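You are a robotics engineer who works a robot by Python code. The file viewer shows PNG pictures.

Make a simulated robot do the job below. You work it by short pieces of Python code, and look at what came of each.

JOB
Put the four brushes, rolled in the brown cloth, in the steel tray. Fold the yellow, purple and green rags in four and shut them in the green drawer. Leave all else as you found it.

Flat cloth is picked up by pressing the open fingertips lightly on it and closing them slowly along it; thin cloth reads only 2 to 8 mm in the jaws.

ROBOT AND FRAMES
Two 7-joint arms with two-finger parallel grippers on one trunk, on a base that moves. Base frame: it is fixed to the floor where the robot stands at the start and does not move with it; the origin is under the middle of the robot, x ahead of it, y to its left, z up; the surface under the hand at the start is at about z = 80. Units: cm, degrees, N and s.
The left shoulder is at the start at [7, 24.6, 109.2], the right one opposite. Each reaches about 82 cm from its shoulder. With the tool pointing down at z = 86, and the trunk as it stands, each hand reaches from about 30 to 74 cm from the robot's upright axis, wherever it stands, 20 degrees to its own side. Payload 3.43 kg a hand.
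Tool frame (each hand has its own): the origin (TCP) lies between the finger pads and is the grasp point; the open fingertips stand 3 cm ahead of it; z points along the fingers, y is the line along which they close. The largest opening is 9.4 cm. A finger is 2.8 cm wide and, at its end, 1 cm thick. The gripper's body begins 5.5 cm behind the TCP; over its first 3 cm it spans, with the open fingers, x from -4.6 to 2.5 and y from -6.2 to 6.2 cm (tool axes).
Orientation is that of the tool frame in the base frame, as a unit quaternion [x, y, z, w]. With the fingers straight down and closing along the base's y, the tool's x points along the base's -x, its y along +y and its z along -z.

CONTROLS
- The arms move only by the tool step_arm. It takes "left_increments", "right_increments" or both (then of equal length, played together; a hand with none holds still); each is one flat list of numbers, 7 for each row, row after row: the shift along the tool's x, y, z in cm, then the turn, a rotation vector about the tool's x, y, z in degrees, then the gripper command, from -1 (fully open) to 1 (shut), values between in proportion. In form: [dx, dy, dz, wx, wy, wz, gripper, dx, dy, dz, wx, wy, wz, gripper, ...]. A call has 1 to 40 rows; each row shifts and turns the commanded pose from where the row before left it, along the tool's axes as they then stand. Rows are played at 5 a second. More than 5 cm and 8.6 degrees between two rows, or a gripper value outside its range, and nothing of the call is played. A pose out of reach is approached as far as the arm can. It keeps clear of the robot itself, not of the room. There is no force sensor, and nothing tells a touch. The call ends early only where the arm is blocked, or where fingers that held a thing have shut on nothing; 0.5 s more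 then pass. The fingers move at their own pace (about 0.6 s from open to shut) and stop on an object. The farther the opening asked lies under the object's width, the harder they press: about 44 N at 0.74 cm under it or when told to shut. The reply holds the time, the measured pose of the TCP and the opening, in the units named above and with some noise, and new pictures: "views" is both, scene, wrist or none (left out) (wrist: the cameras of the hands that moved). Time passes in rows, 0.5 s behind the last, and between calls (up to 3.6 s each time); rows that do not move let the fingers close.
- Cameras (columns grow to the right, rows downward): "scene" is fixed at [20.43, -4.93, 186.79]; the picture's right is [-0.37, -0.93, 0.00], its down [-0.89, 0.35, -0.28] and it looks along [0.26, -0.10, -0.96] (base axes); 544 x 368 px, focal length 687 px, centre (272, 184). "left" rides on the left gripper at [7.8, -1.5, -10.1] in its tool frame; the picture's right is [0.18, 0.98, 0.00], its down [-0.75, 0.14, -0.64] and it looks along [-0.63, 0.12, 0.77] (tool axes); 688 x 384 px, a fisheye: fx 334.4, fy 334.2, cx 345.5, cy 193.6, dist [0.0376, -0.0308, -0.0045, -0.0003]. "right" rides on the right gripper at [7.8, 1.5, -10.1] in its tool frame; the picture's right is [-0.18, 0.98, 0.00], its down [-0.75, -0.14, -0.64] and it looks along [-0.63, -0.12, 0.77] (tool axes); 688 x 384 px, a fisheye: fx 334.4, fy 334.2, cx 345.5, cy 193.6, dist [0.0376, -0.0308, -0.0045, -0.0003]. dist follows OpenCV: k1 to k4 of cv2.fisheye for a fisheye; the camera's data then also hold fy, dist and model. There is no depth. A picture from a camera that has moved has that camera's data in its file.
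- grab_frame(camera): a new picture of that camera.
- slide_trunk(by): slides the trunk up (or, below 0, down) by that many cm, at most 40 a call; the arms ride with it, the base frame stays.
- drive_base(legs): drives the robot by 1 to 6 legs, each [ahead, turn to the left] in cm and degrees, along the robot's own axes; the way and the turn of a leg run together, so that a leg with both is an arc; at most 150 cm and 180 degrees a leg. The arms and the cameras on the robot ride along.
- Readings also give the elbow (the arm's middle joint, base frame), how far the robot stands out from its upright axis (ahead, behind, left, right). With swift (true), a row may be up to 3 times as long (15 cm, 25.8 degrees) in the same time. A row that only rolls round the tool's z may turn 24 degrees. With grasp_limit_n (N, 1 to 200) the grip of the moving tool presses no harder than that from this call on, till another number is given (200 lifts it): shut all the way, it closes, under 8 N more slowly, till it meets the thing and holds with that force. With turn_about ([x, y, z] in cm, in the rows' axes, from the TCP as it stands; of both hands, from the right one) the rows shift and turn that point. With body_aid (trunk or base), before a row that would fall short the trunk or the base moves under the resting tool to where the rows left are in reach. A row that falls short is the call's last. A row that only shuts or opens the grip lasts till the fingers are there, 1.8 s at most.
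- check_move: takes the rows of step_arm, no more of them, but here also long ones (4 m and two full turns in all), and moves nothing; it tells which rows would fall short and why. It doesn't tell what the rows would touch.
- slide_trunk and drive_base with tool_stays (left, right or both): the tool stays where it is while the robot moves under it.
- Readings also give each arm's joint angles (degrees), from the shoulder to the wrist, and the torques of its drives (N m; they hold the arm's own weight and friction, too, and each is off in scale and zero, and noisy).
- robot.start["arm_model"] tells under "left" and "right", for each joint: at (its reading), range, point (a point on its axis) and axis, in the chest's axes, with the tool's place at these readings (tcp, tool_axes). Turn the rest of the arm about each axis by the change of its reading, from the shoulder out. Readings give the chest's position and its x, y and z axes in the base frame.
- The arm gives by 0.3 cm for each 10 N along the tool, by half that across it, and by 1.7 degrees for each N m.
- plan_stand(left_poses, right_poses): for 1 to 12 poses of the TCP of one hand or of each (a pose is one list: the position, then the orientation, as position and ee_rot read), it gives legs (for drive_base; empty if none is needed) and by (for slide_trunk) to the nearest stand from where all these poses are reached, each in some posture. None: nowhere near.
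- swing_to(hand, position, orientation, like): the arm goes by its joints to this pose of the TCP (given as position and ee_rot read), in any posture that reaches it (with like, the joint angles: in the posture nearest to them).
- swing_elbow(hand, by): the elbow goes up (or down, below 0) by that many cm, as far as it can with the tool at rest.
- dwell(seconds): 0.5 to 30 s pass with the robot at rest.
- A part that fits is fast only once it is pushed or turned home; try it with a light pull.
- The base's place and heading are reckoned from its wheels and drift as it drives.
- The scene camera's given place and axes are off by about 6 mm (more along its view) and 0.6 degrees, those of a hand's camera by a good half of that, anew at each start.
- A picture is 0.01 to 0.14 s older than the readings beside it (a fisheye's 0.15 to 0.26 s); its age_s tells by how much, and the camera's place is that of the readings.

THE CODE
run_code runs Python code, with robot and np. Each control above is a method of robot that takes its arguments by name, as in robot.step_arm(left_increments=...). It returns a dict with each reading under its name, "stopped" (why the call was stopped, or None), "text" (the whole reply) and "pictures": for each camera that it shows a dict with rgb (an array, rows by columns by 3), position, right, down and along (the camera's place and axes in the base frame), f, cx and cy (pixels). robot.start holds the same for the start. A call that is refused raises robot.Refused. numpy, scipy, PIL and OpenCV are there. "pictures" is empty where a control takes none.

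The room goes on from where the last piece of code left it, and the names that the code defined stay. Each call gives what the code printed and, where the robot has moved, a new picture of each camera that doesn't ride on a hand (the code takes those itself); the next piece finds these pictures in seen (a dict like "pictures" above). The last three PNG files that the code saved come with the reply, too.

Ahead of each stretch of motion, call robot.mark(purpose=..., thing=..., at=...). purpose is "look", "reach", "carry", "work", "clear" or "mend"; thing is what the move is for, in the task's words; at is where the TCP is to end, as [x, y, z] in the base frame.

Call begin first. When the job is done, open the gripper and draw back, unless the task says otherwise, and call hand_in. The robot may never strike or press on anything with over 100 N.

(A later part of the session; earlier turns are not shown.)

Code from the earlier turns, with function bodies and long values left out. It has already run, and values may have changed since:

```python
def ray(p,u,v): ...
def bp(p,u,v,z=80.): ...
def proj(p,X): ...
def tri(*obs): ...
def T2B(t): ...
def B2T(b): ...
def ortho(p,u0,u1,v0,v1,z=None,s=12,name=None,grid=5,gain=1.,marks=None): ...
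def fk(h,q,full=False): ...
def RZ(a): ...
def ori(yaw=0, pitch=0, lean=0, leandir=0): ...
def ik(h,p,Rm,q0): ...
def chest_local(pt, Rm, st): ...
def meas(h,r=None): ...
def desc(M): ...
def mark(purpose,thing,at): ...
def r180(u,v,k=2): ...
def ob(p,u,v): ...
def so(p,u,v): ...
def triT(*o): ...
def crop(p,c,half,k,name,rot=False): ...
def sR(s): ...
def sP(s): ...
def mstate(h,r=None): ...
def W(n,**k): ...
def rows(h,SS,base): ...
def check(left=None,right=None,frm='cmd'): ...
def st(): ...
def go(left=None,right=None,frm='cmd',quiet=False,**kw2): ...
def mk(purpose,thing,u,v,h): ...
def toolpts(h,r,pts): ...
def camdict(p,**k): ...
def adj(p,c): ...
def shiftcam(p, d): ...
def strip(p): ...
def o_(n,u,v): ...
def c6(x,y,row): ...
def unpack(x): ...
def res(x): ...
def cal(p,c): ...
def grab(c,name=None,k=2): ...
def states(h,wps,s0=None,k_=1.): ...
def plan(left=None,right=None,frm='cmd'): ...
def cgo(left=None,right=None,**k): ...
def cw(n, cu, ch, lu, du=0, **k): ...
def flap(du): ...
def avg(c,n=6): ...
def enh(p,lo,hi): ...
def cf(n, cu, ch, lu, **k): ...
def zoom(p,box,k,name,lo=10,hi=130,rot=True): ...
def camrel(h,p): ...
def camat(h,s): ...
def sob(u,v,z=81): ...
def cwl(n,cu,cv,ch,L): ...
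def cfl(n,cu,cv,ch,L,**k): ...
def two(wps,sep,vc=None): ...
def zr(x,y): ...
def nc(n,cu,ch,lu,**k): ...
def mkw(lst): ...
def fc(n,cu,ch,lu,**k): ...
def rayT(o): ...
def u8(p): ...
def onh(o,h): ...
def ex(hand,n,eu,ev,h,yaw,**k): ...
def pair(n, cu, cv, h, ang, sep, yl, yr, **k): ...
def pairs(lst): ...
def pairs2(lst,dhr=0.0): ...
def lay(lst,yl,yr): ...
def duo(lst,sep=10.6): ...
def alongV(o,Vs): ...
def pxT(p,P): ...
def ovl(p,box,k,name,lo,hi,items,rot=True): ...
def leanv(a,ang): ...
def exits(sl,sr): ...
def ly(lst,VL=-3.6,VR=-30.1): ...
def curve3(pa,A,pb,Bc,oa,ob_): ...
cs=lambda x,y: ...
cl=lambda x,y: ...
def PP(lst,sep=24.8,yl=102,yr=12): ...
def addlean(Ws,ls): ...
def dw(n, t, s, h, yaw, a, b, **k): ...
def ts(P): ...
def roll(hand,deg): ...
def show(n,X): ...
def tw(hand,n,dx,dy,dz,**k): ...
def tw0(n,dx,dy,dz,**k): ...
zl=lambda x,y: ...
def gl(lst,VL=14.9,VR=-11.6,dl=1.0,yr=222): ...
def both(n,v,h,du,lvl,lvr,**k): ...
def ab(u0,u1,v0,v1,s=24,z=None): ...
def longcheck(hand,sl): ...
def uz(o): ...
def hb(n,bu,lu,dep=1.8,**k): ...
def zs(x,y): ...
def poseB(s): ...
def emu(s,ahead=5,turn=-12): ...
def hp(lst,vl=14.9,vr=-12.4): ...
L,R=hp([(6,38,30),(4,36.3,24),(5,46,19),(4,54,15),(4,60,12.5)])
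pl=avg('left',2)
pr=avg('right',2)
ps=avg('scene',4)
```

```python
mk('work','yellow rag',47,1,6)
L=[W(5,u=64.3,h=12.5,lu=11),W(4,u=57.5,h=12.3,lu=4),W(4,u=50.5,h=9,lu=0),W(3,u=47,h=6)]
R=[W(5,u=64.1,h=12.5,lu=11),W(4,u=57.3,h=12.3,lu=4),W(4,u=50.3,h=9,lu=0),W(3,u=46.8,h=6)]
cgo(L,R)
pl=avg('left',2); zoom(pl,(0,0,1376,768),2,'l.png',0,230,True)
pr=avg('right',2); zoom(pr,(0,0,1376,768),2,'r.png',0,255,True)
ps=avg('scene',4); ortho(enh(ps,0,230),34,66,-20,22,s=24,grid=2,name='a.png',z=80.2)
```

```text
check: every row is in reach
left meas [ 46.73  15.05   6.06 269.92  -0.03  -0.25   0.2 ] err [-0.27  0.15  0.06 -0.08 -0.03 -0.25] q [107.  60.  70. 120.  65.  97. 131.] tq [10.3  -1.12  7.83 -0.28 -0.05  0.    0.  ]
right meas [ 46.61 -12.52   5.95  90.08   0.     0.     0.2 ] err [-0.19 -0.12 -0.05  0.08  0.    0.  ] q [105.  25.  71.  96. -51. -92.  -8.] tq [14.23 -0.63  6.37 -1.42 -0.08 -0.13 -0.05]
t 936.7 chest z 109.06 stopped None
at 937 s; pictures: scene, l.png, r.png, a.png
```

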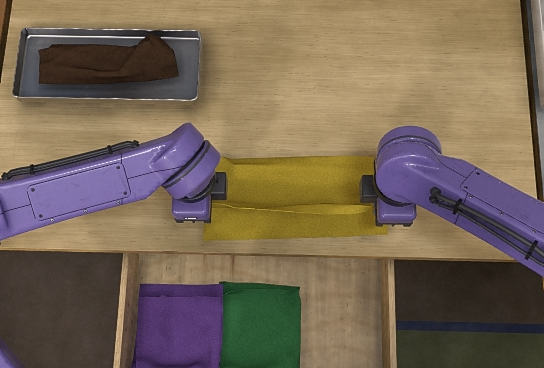

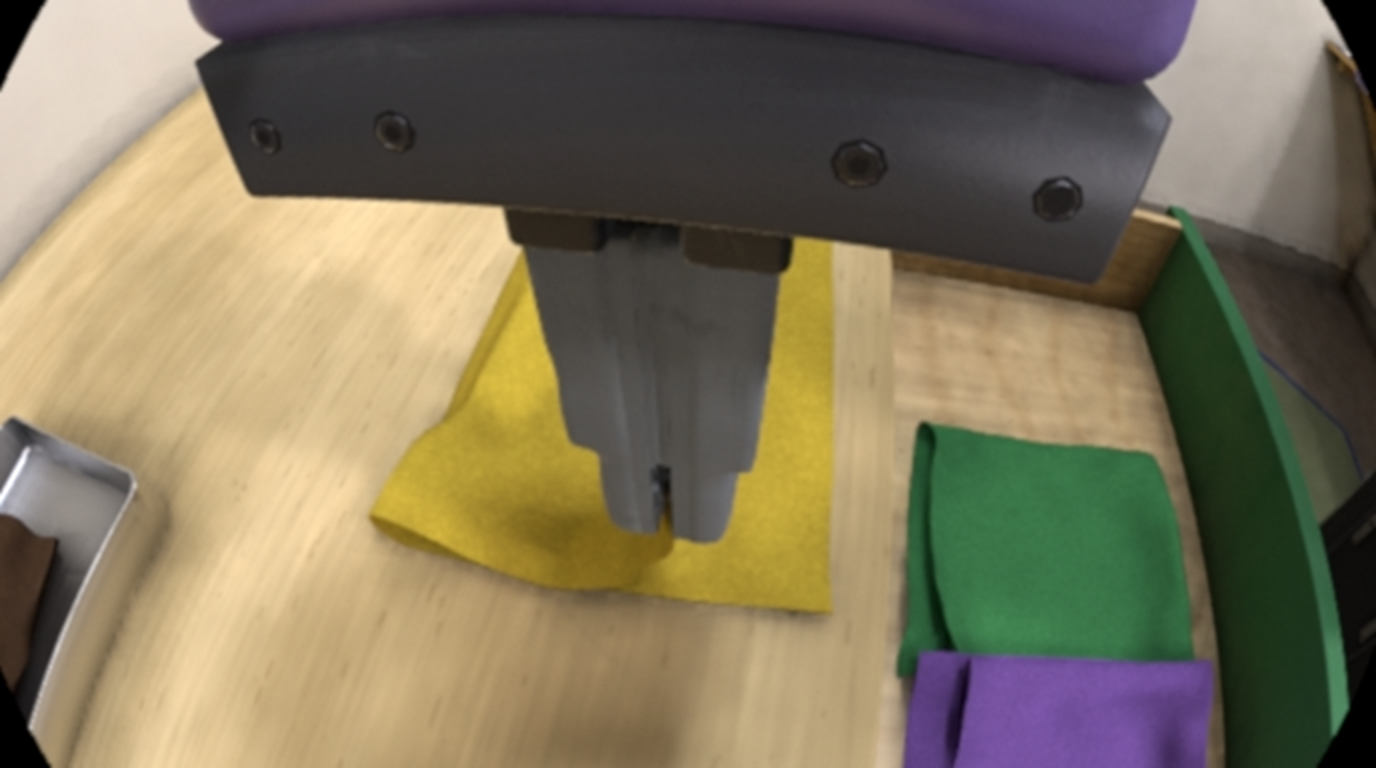

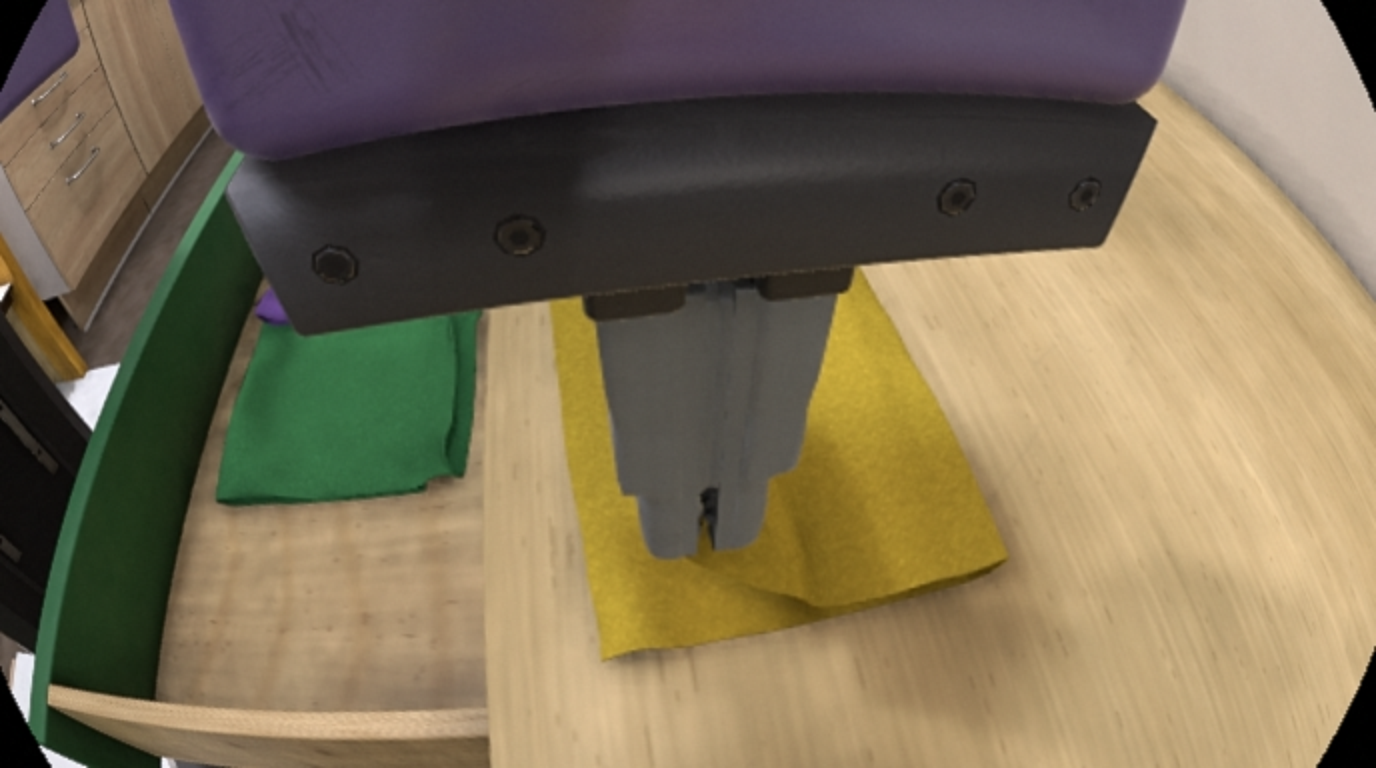

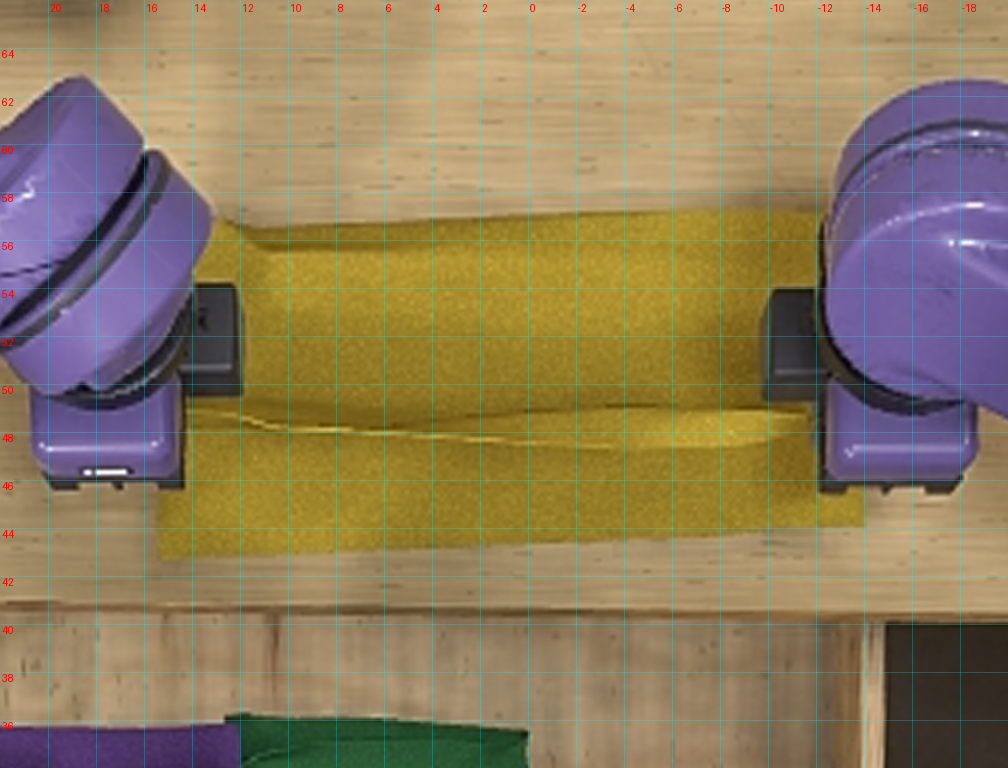

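```python
print('bottom corners',onh(ob(pl,831,611),0.2),onh(ob(pr,603,660),0.2))
print('fold ends',onh(ob(pl,372,517),1.0),onh(ob(pr,1005,560),0.8))
zoom(ps,(400,290,800,500),6,'z.png',0,220,False)
zoom(pr,(600,440,900,680),7,'z2.png',0,255,True)
zoom(pl,(500,440,800,640),7,'z3.png',0,230,True)
```

```text
bottom corners [42.2 15.2 80.2] [ 43.8 -14.4  80.2]
fold ends [56.5 15.4 81. ] [ 56.7 -14.1  80.8]
at 937 s; pictures: z.png, z2.png, z3.png
```

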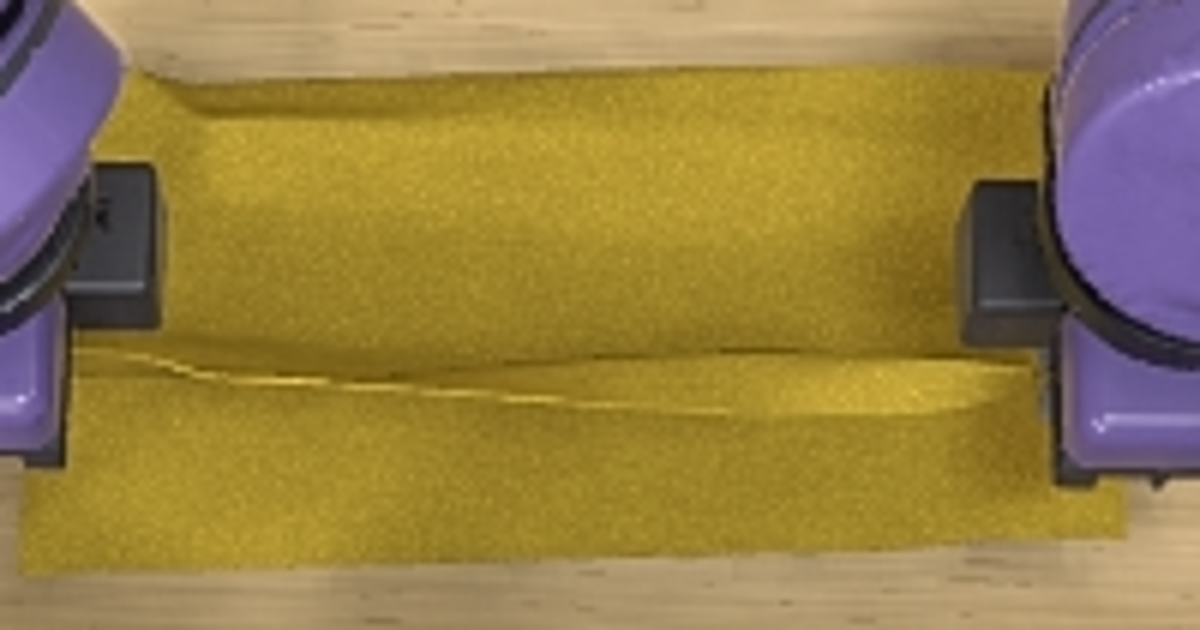

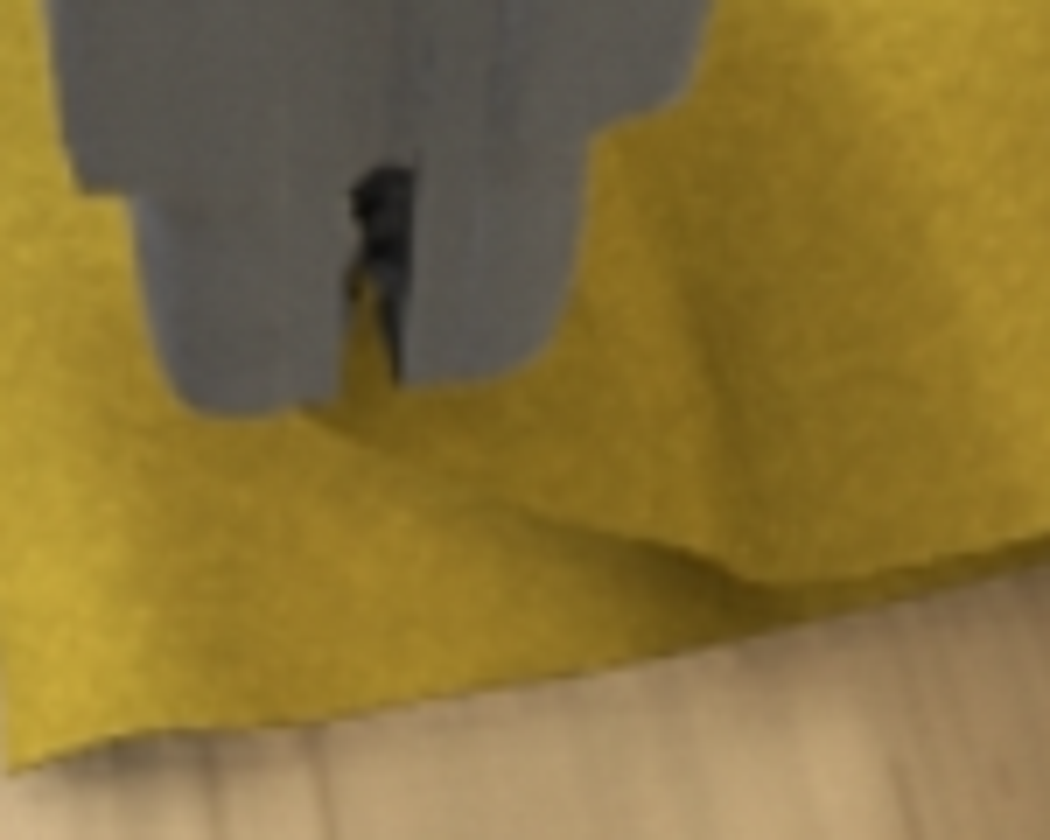

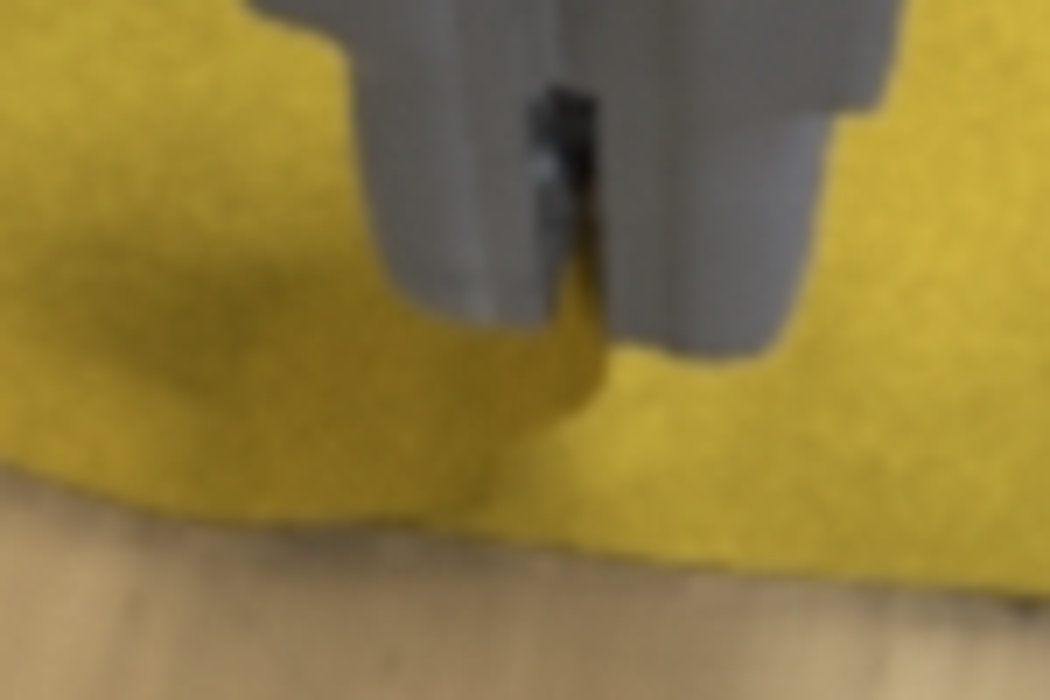

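```python
mk('work','yellow rag',44.5,0.6,1)
L=[W(3,u=44.7,v=14.4,h=3,lu=6),W(3,u=44.0,v=14.25,h=1.0,lu=8)]
R=[W(3,u=45.7,v=-12.9,h=3,lu=6),W(3,u=45.4,v=-13.05,h=1.0,lu=8)]
cgo(L,R)
ps=avg('scene',4); ortho(enh(ps,0,230),38,62,-20,22,s=24,grid=2,name='a.png',z=80.4)
pl=avg('left',2); zoom(pl,(0,0,1376,768),2,'l.png',0,230,True)
pr=avg('right',2); zoom(pr,(0,0,1376,768),2,'r.png',0,255,True)
```

```text
check: every row is in reach
left meas [ 43.7   14.35   1.11 270.36   7.95  -0.03   0.2 ] err [-0.3   0.1   0.11  0.36 -0.05 -0.03] q [102.  61.  66. 130.  51.  89. 147.] tq [ 8.91 -0.94  6.91  0.59 -0.37 -0.1   0.01]
right meas [ 45.21 -13.19   1.01  90.11   7.8   -0.08   0.2 ] err [-0.19 -0.14  0.01  0.11 -0.2  -0.08] q [101.  30.  68. 106. -69. -81.  -3.] tq [13.41 -0.05  6.24 -0.16 -0.28 -0.16  0.04]
t 938.4 chest z 109.07 stopped None
at 938 s; pictures: scene, a.png, l.png, r.png
```

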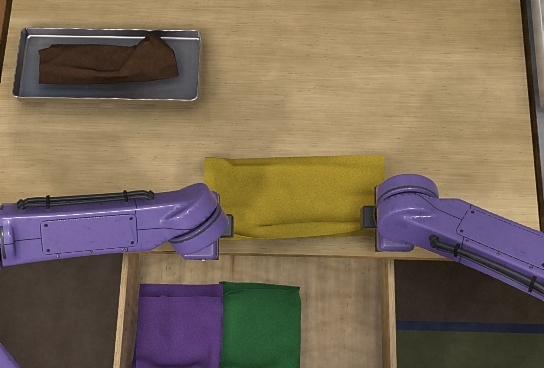

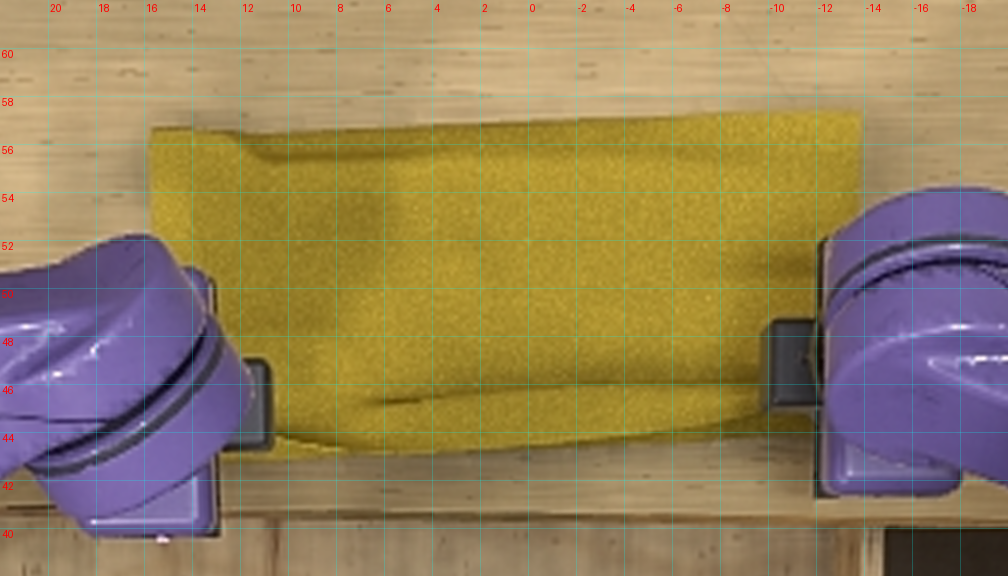

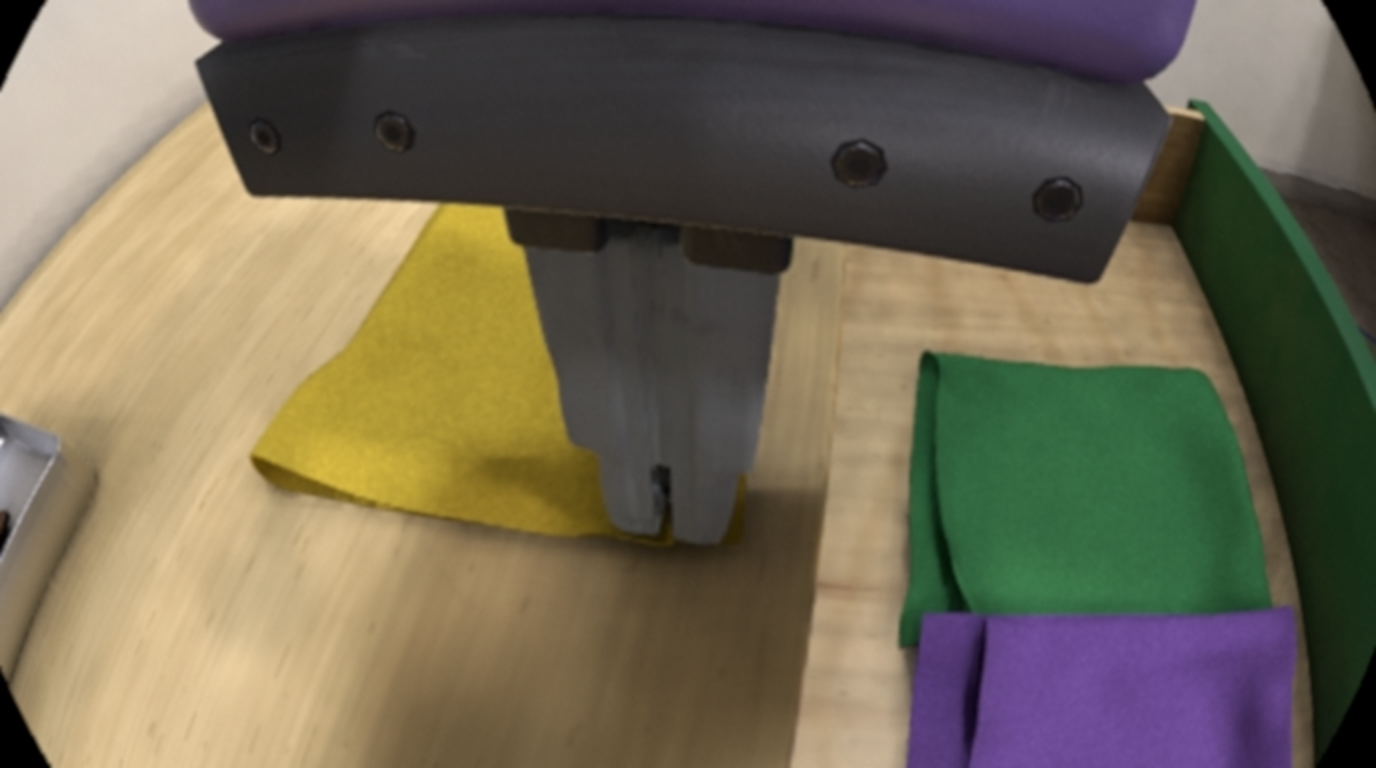

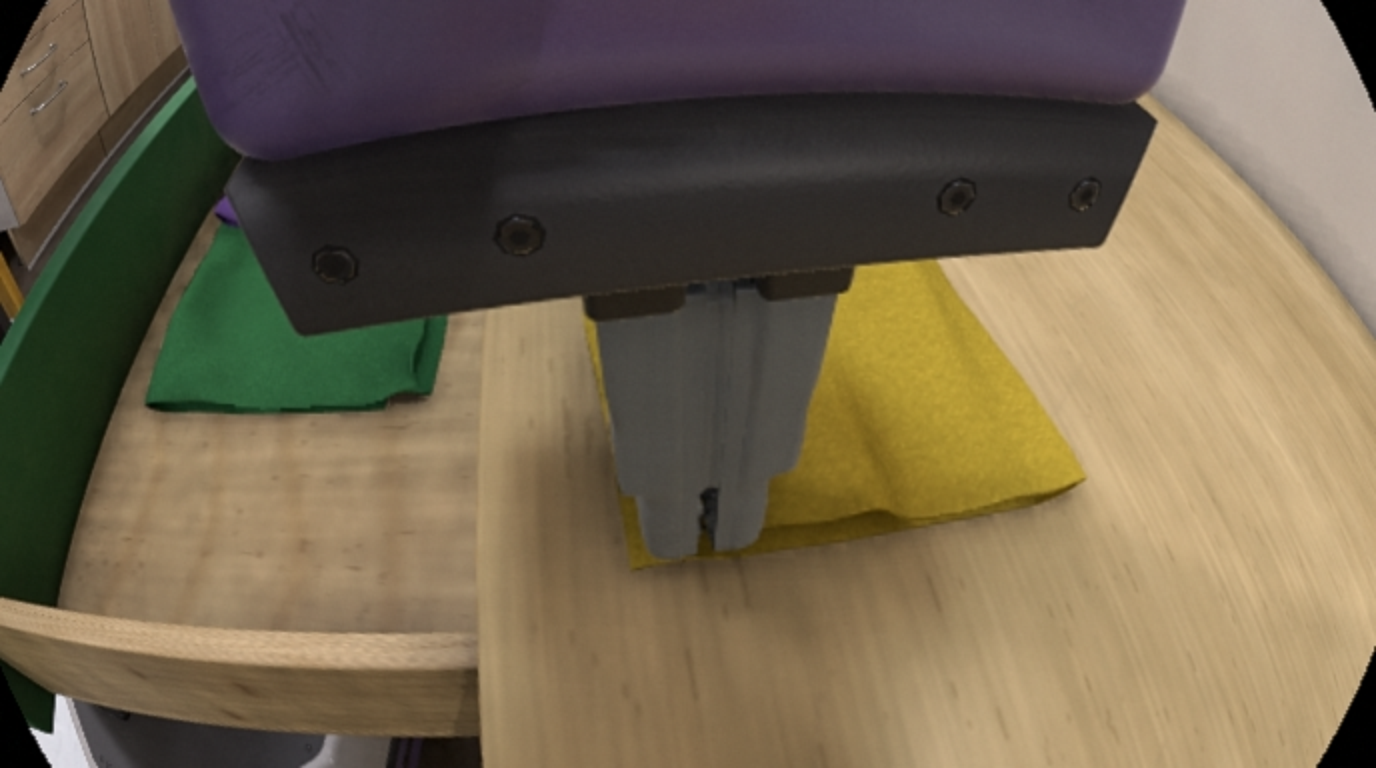

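```python
mk('clear','yellow rag',43.5,0.6,5)
L=[W(3,u=43.5,h=1.0,w=2.4,lu=4),W(2,u=42.7,h=1.1,lu=2),W(3,u=43.2,h=5,lu=0,w=3.6)]
R=[W(3,u=44.9,h=1.0,w=2.4,lu=4),W(2,u=44.1,h=1.1,lu=2),W(3,u=44.2,h=5,lu=0,w=3.6)]
cgo(L,R,quiet=True)
mk('reach','yellow rag',50,-13,4)
L=[W(6,u=53,v=6,h=8,yaw=228),W(7,u=55.6,v=-12.9,h=4,yaw=181,lu=-4,lv=4)]
R=[W(6,u=43.8,v=-14,h=6,yaw=45,lu=1),W(7,u=45.4,v=-12.9,h=4,yaw=1,lu=3,lv=4)]
cgo(L,R)
pl=avg('left',2); zoom(pl,(0,0,1376,768),2,'l.png',0,230,True)
pr=avg('right',2); zoom(pr,(0,0,1376,768),2,'r.png',0,255,True)
ab(38,62,-20,4,z=80.3)
```

```text
check: every row is in reach
check: every row is in reach
left meas [ 55.41 -12.72   4.12 181.18  -3.89   3.98   3.6 ] err [-0.19  0.18  0.12  0.18  0.11 -0.02] q [ 96.  -8.  69.  42.  79. 103.  28.] tq [16.57  2.    5.55 -1.72 -0.18 -0.06  0.02]
right meas [ 45.24 -13.07   3.94   1.18   2.97   3.68   3.58] err [-0.16 -0.17 -0.06  0.18 -0.03 -0.32] q [115.  26.  57. 103. -52. -71.  73.] tq [14.39 -0.08  5.85 -1.9   0.08 -0.2  -0.03]
t 944.6 chest z 109.1 stopped None
at 945 s; pictures: scene, ab.png, l.png, r.png
```

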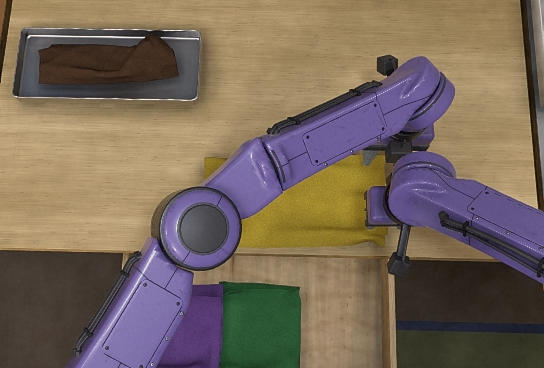

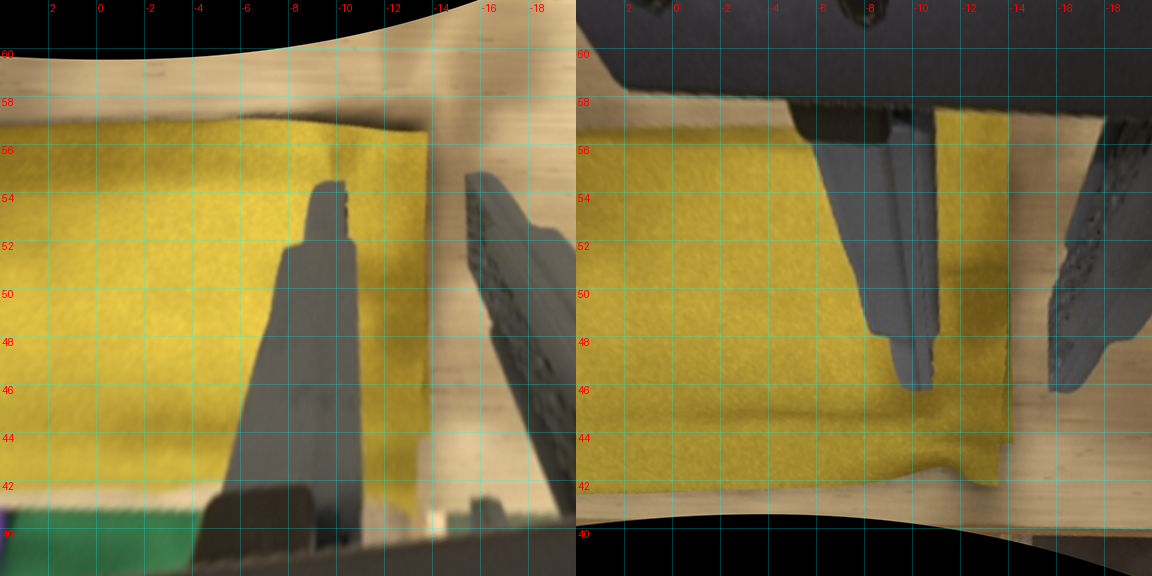

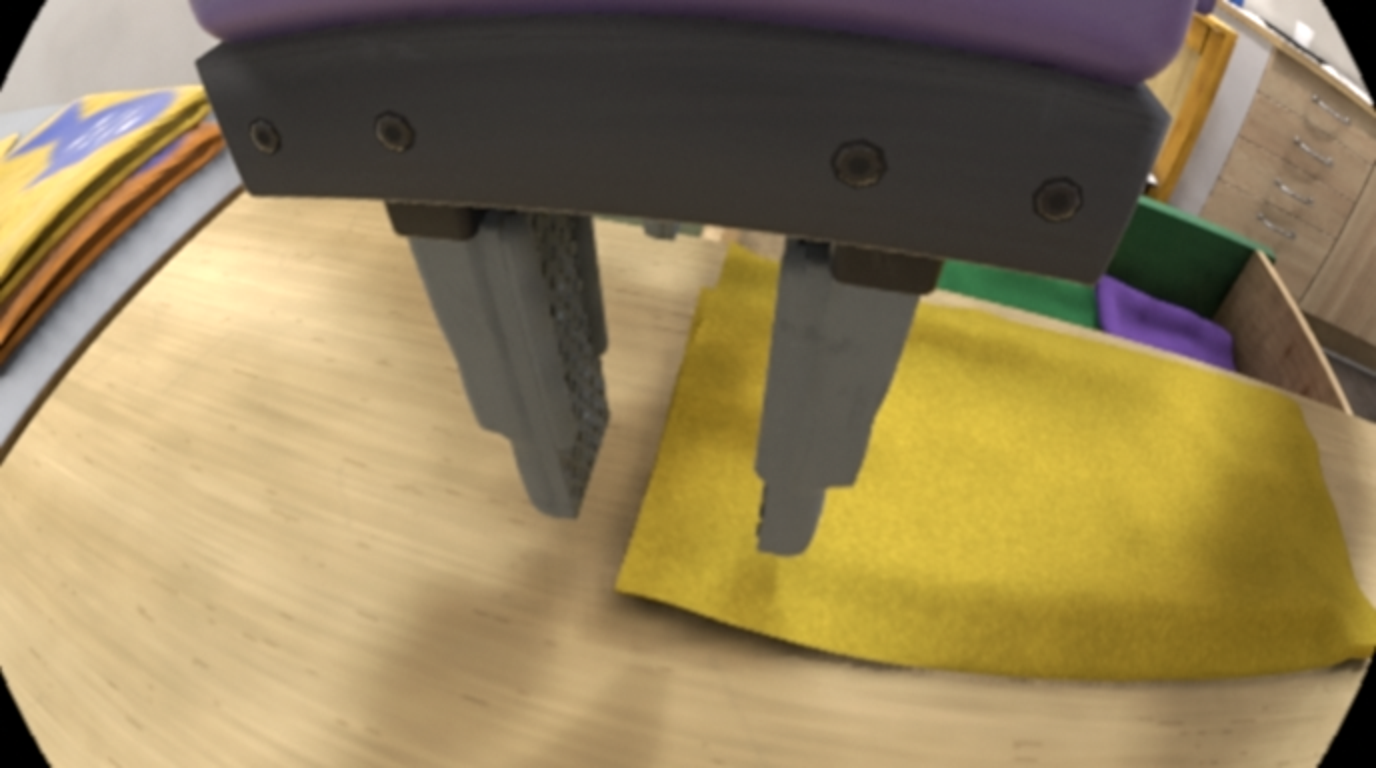

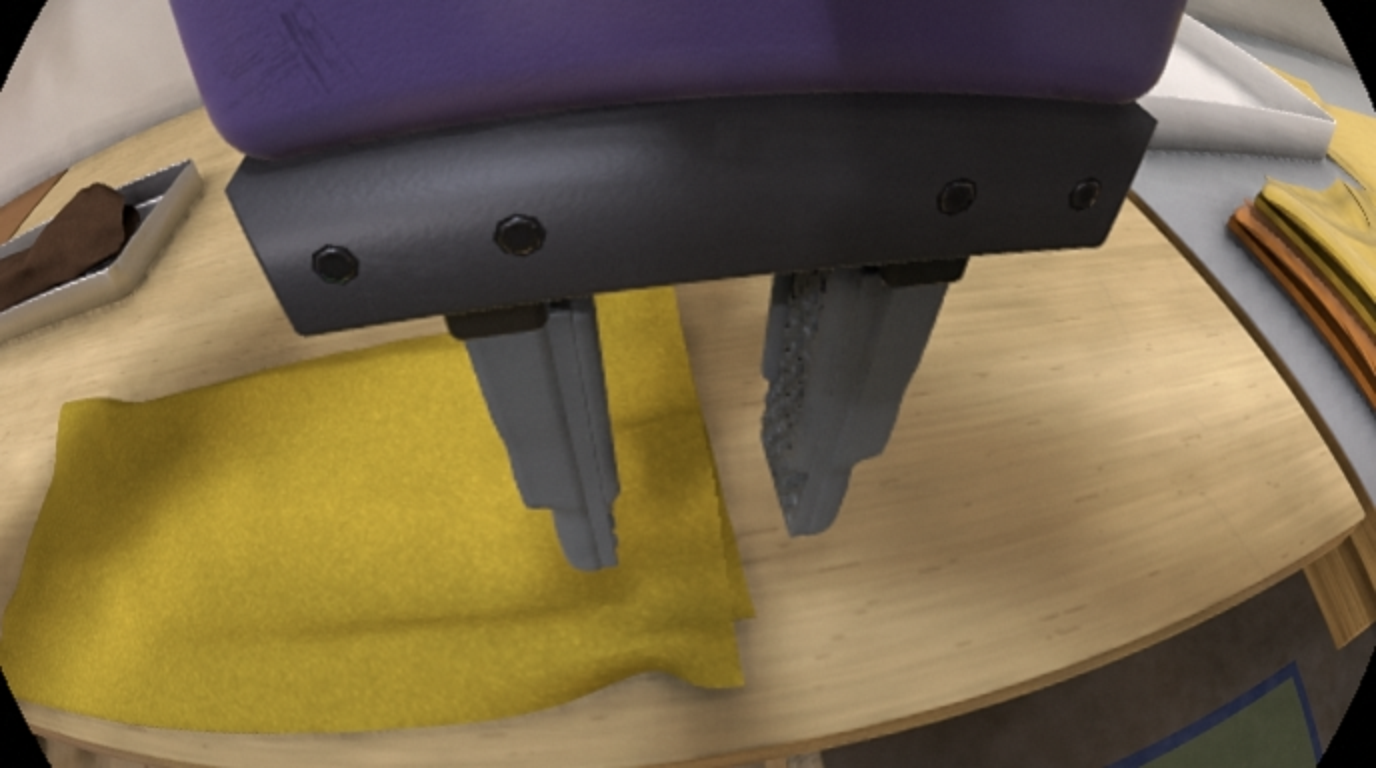

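```python
mk('reach','yellow rag',50,-11.7,0)
L=[W(4,u=55.3,v=-13.15,h=0.05,w=3.2,lu=-3),W(1),W(6,v=-11.8,h=-0.05,w=0),W(2)]
R=[W(4,u=45.1,v=-12.98,h=0.05,w=3.3),W(1),W(6,v=-11.55,h=-0.05,w=0),W(2)]
cgo(L,R,grasp_limit_n=20)
mk('work','yellow rag',50,-10.5,5.5)
cgo([W(5,v=-10.7,h=5.5,lv=1)],[W(5,v=-10.45,h=5.5,lv=2)])
pl=avg('left',2); zoom(pl,(0,0,1376,768),2,'l.png',0,230,True)
pr=avg('right',2); zoom(pr,(0,0,1376,768),2,'r.png',0,255,True)
```

```text
check: every row is in reach
left meas [ 55.08 -11.56   0.23 181.31  -2.84   3.96   0.22] err [-0.22  0.24  0.28  0.31  0.16 -0.04] q [93. -5. 69. 47. 78. 97. 34.] tq [14.3   1.06  4.73 -1.55 -0.33 -0.07 -0.08]
right meas [ 44.86 -11.68   0.16   1.06   3.02   4.03   0.22] err [-0.24 -0.13  0.21  0.06  0.02  0.03] q [111.  22.  55. 102. -56. -66.  74.] tq [12.06 -0.05  4.29 -0.9  -0.11 -0.23 -0.05]
t 947.4 chest z 109.12 stopped None
check: every row is in reach
left meas [ 55.1  -10.42   5.57 181.08  -2.82   1.16   0.23] err [-0.2   0.28  0.07  0.08  0.18  0.16] q [99.  2. 72. 57. 79. 99. 35.] tq [15.83  1.18  6.63 -1.36 -0.1   0.04 -0.01]
right meas [ 44.89 -10.65   5.45   1.2    2.97   2.03   0.22] err [-0.21 -0.2  -0.05  0.2  -0.03  0.03] q [118.  21.  57. 102. -49. -73.  76.] tq [14.31 -0.04  5.77 -2.46  0.06 -0.18  0.  ]
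t 949.2 chest z 109.06 stopped None
at 949 s; pictures: scene, l.png, r.png
```

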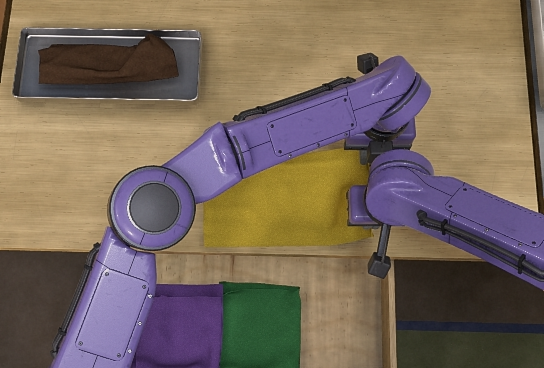

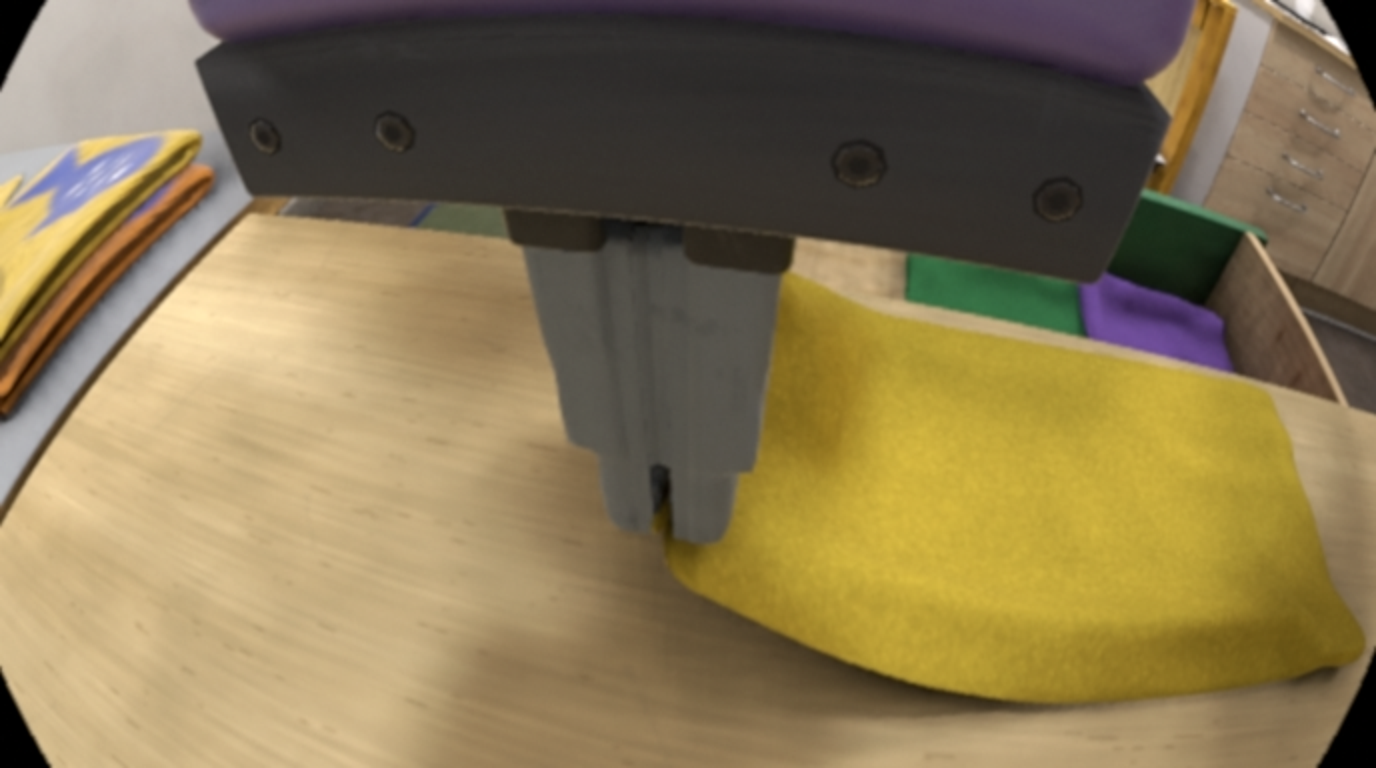

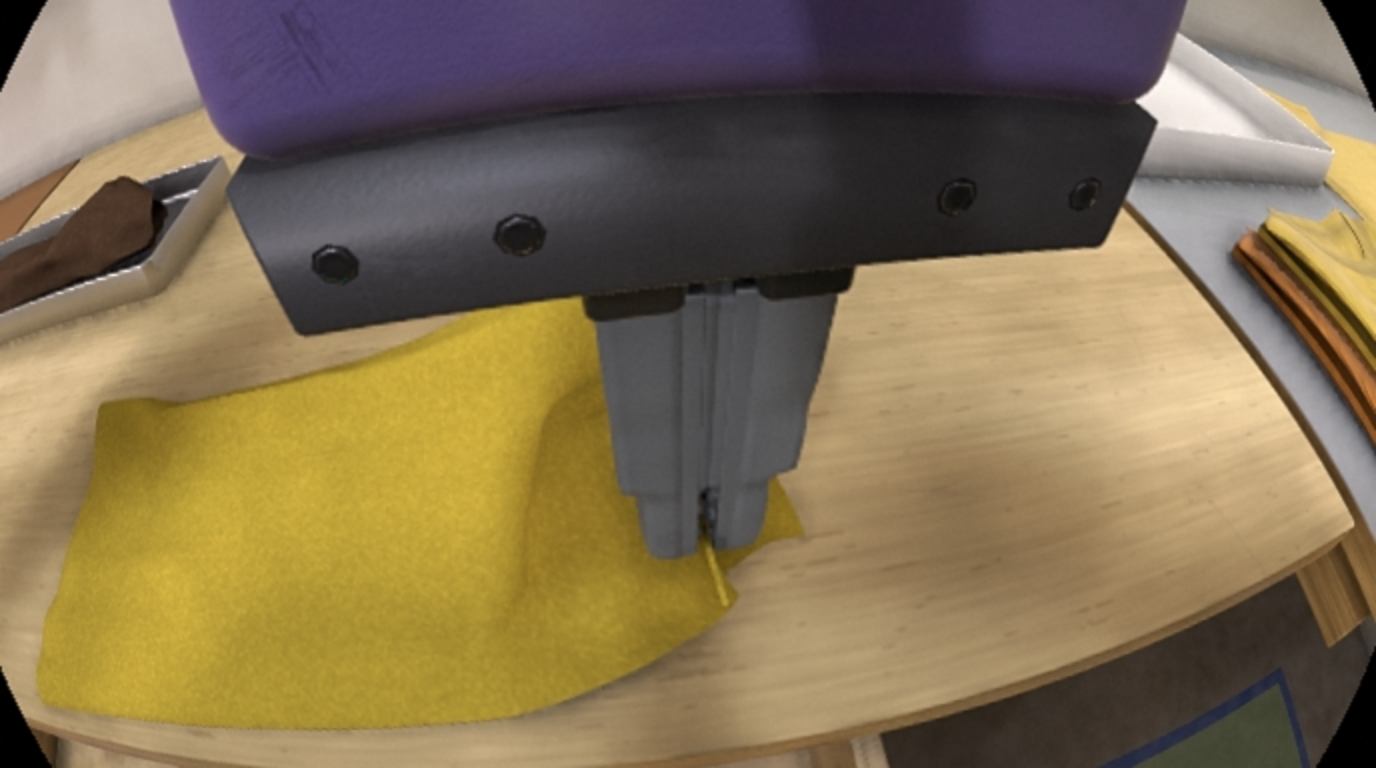

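```python
zoom(pl,(560,420,800,640),7,'z.png',0,230,True)
mk('mend','yellow rag',45,-13,2)
cgo([W(5,v=-11.8,h=0.6,lv=4),W(6)],[W(5,v=-11.55,h=0.5,lv=4),W(4,v=-13.0,h=0.6,w=3.6),W(2,v=-13.2,h=2.2,lv=8,lu=1.5)])
pr=avg('right',2); zoom(pr,(0,0,1376,768),2,'r.png',0,255,True)
ortho(enh(pr,0,255),38,54,-20,-4,s=45,grid=1,name='a.png',z=80.2)
```

```text
check: every row is in reach
left meas [ 55.11 -11.59   0.71 181.18  -2.92   3.83   0.22] err [-0.19  0.21  0.11  0.18  0.08 -0.17] q [94. -5. 69. 48. 78. 98. 34.] tq [16.05  0.78  5.71 -1.48 -0.16  0.02  0.02]
right meas [ 44.92 -13.42   2.16   0.93   1.5    7.93   3.6 ] err [-0.18 -0.22 -0.04 -0.07 -0.   -0.07] q [112.  28.  56. 102. -51. -67.  68.] tq [13.58 -0.34  6.24 -1.85  0.11 -0.13 -0.09]
t 952.0 chest z 109.05 stopped None
at 952 s; pictures: scene, z.png, r.png, a.png
```

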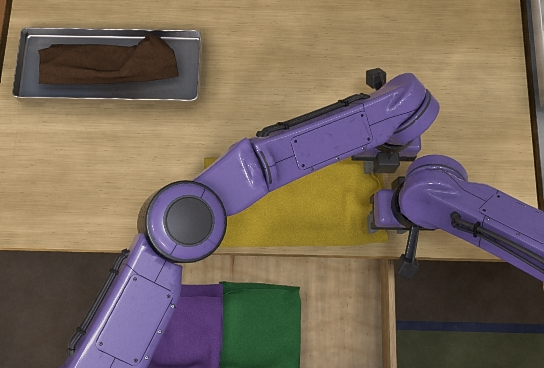

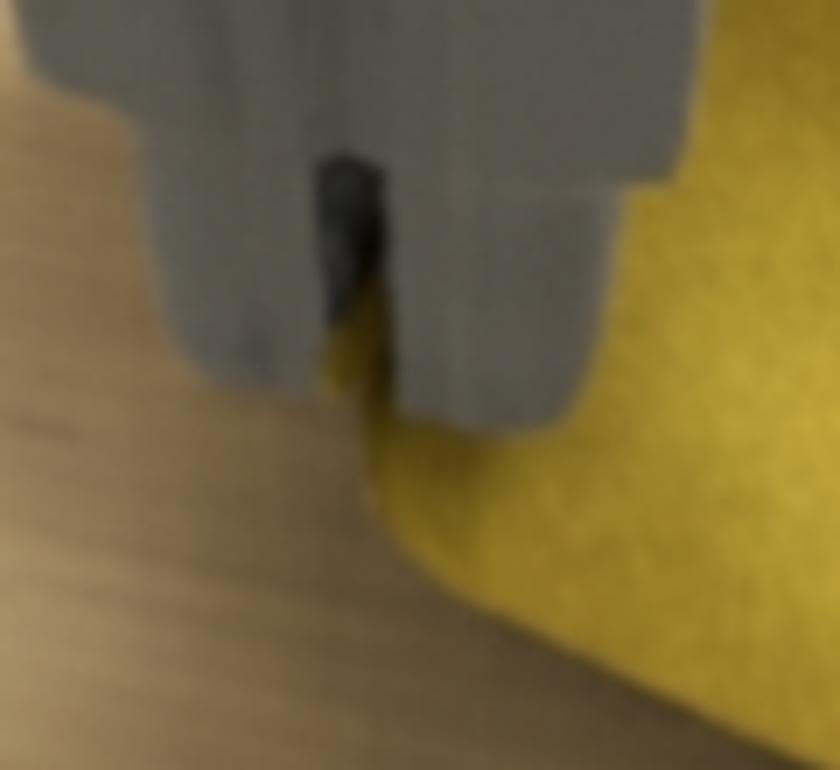

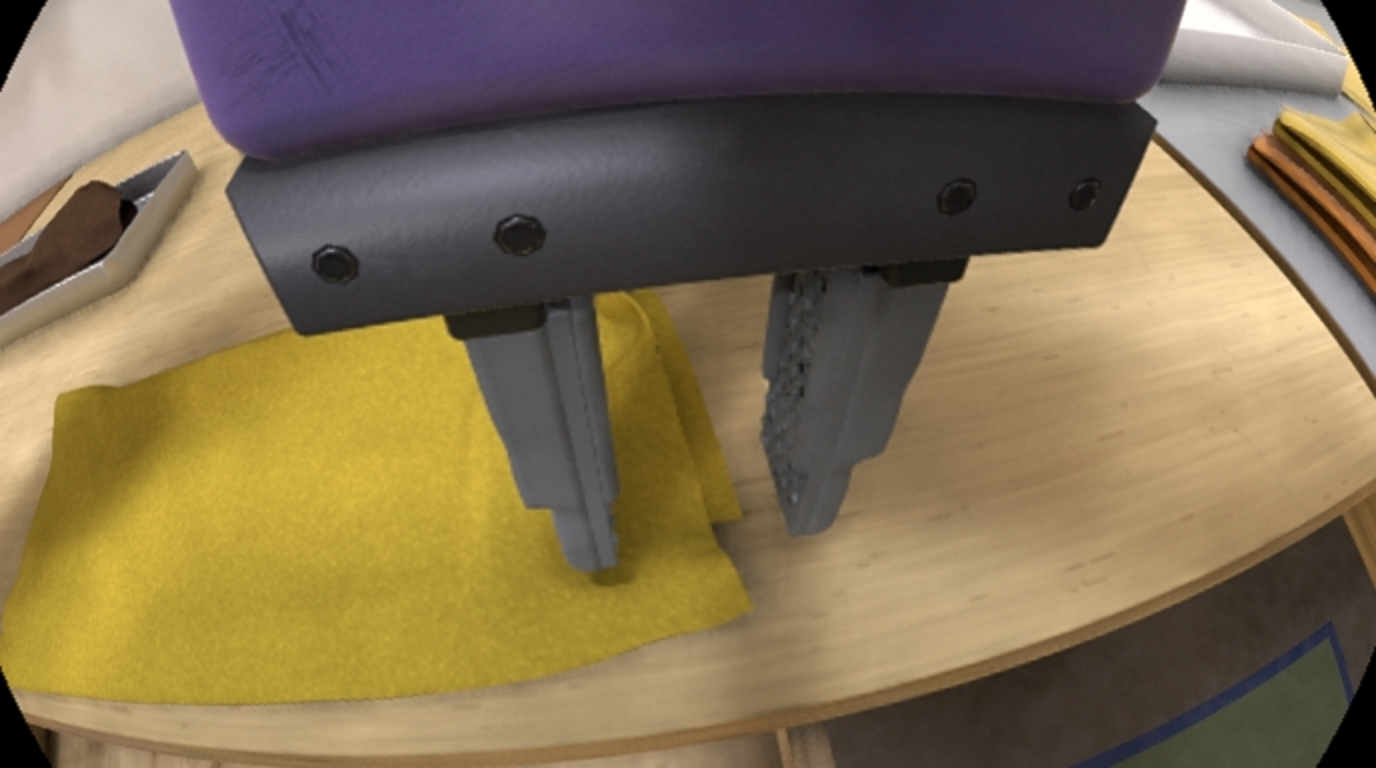

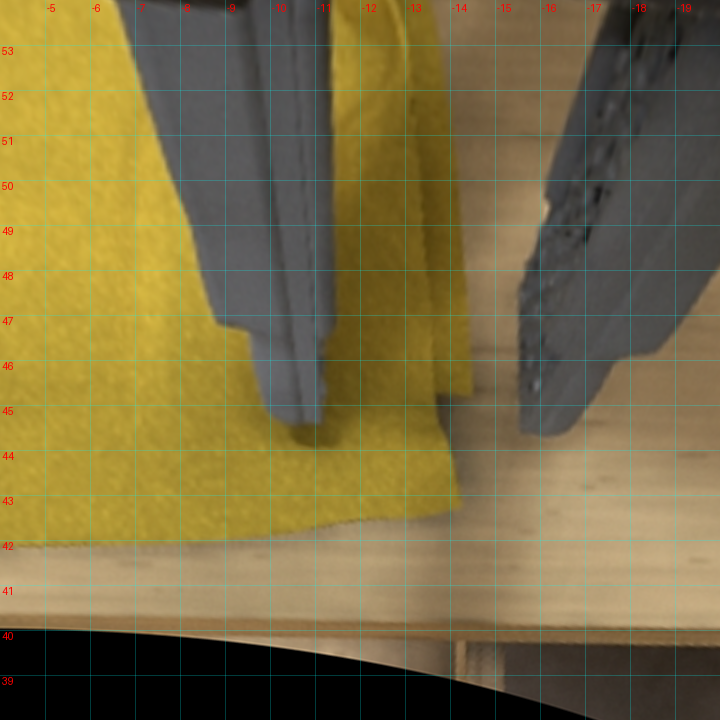

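```python
mk('mend','yellow rag',46.3,-11.4,0)
L=[W(4,lu=-9),W(10)]
R=[W(4,u=46.45,v=-12.4,h=-0.1,lu=0,lv=5,w=3.4),W(1),W(3,v=-11.85,h=-0.15,lv=6.5,w=2.1),W(2,v=-11.5,h=-0.18,lv=9,w=1.1),W(2,v=-11.3,h=-0.18,lv=12,w=0),W(2)]
cgo(L,R,grasp_limit_n=25)
pr=grab('right','r0.png')
mk('work','yellow rag',50,-10.5,5.5)
cgo([W(5,v=-10.7,h=5.5,lv=1)],[W(5,v=-10.2,h=5.5,lv=3,lu=1)])
pl=avg('left',2); zoom(pl,(0,0,1376,768),2,'l.png',0,230,True)
pr=avg('right',2); zoom(pr,(0,0,1376,768),2,'r.png',0,255,True)
```

```text
check: every row is in reach
left meas [ 55.1  -11.61   0.67 181.02  -8.88   3.76   0.22] err [-0.2   0.19  0.07  0.02  0.12 -0.24] q [ 91.  -9.  68.  36.  81. 104.  23.] tq [16.78  0.97  5.23 -1.48 -0.09  0.02  0.  ]
right meas [ 46.26 -11.95   0.21   1.22   0.09  11.16   0.94] err [-0.19 -0.65  0.39  0.22  0.09 -0.84] q [107.  26.  58.  96. -50. -66.  64.] tq [10.35 -4.35  5.82  1.01  0.98  1.65  0.05]
t 955.5 chest z 109.1 stopped None
check: every row is in reach
left meas [ 55.13 -10.51   5.53 181.38  -8.92   1.14   0.22] err [-0.17  0.19  0.03  0.38  0.08  0.14] q [ 97.  -2.  71.  47.  82. 105.  26.] tq [15.9   0.99  5.99 -1.65 -0.08  0.07 -0.03]
right meas [ 46.2  -10.38   5.48   1.08   0.8    2.86   0.85] err [-0.25 -0.18 -0.02  0.08 -0.2  -0.14] q [115.  20.  59.  97. -45. -76.  74.] tq [14.13  0.43  5.84 -2.35  0.01 -0.15 -0.04]
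t 957.9 chest z 109.09 stopped None
at 958 s; pictures: scene, r0.png, l.png, r.png
```

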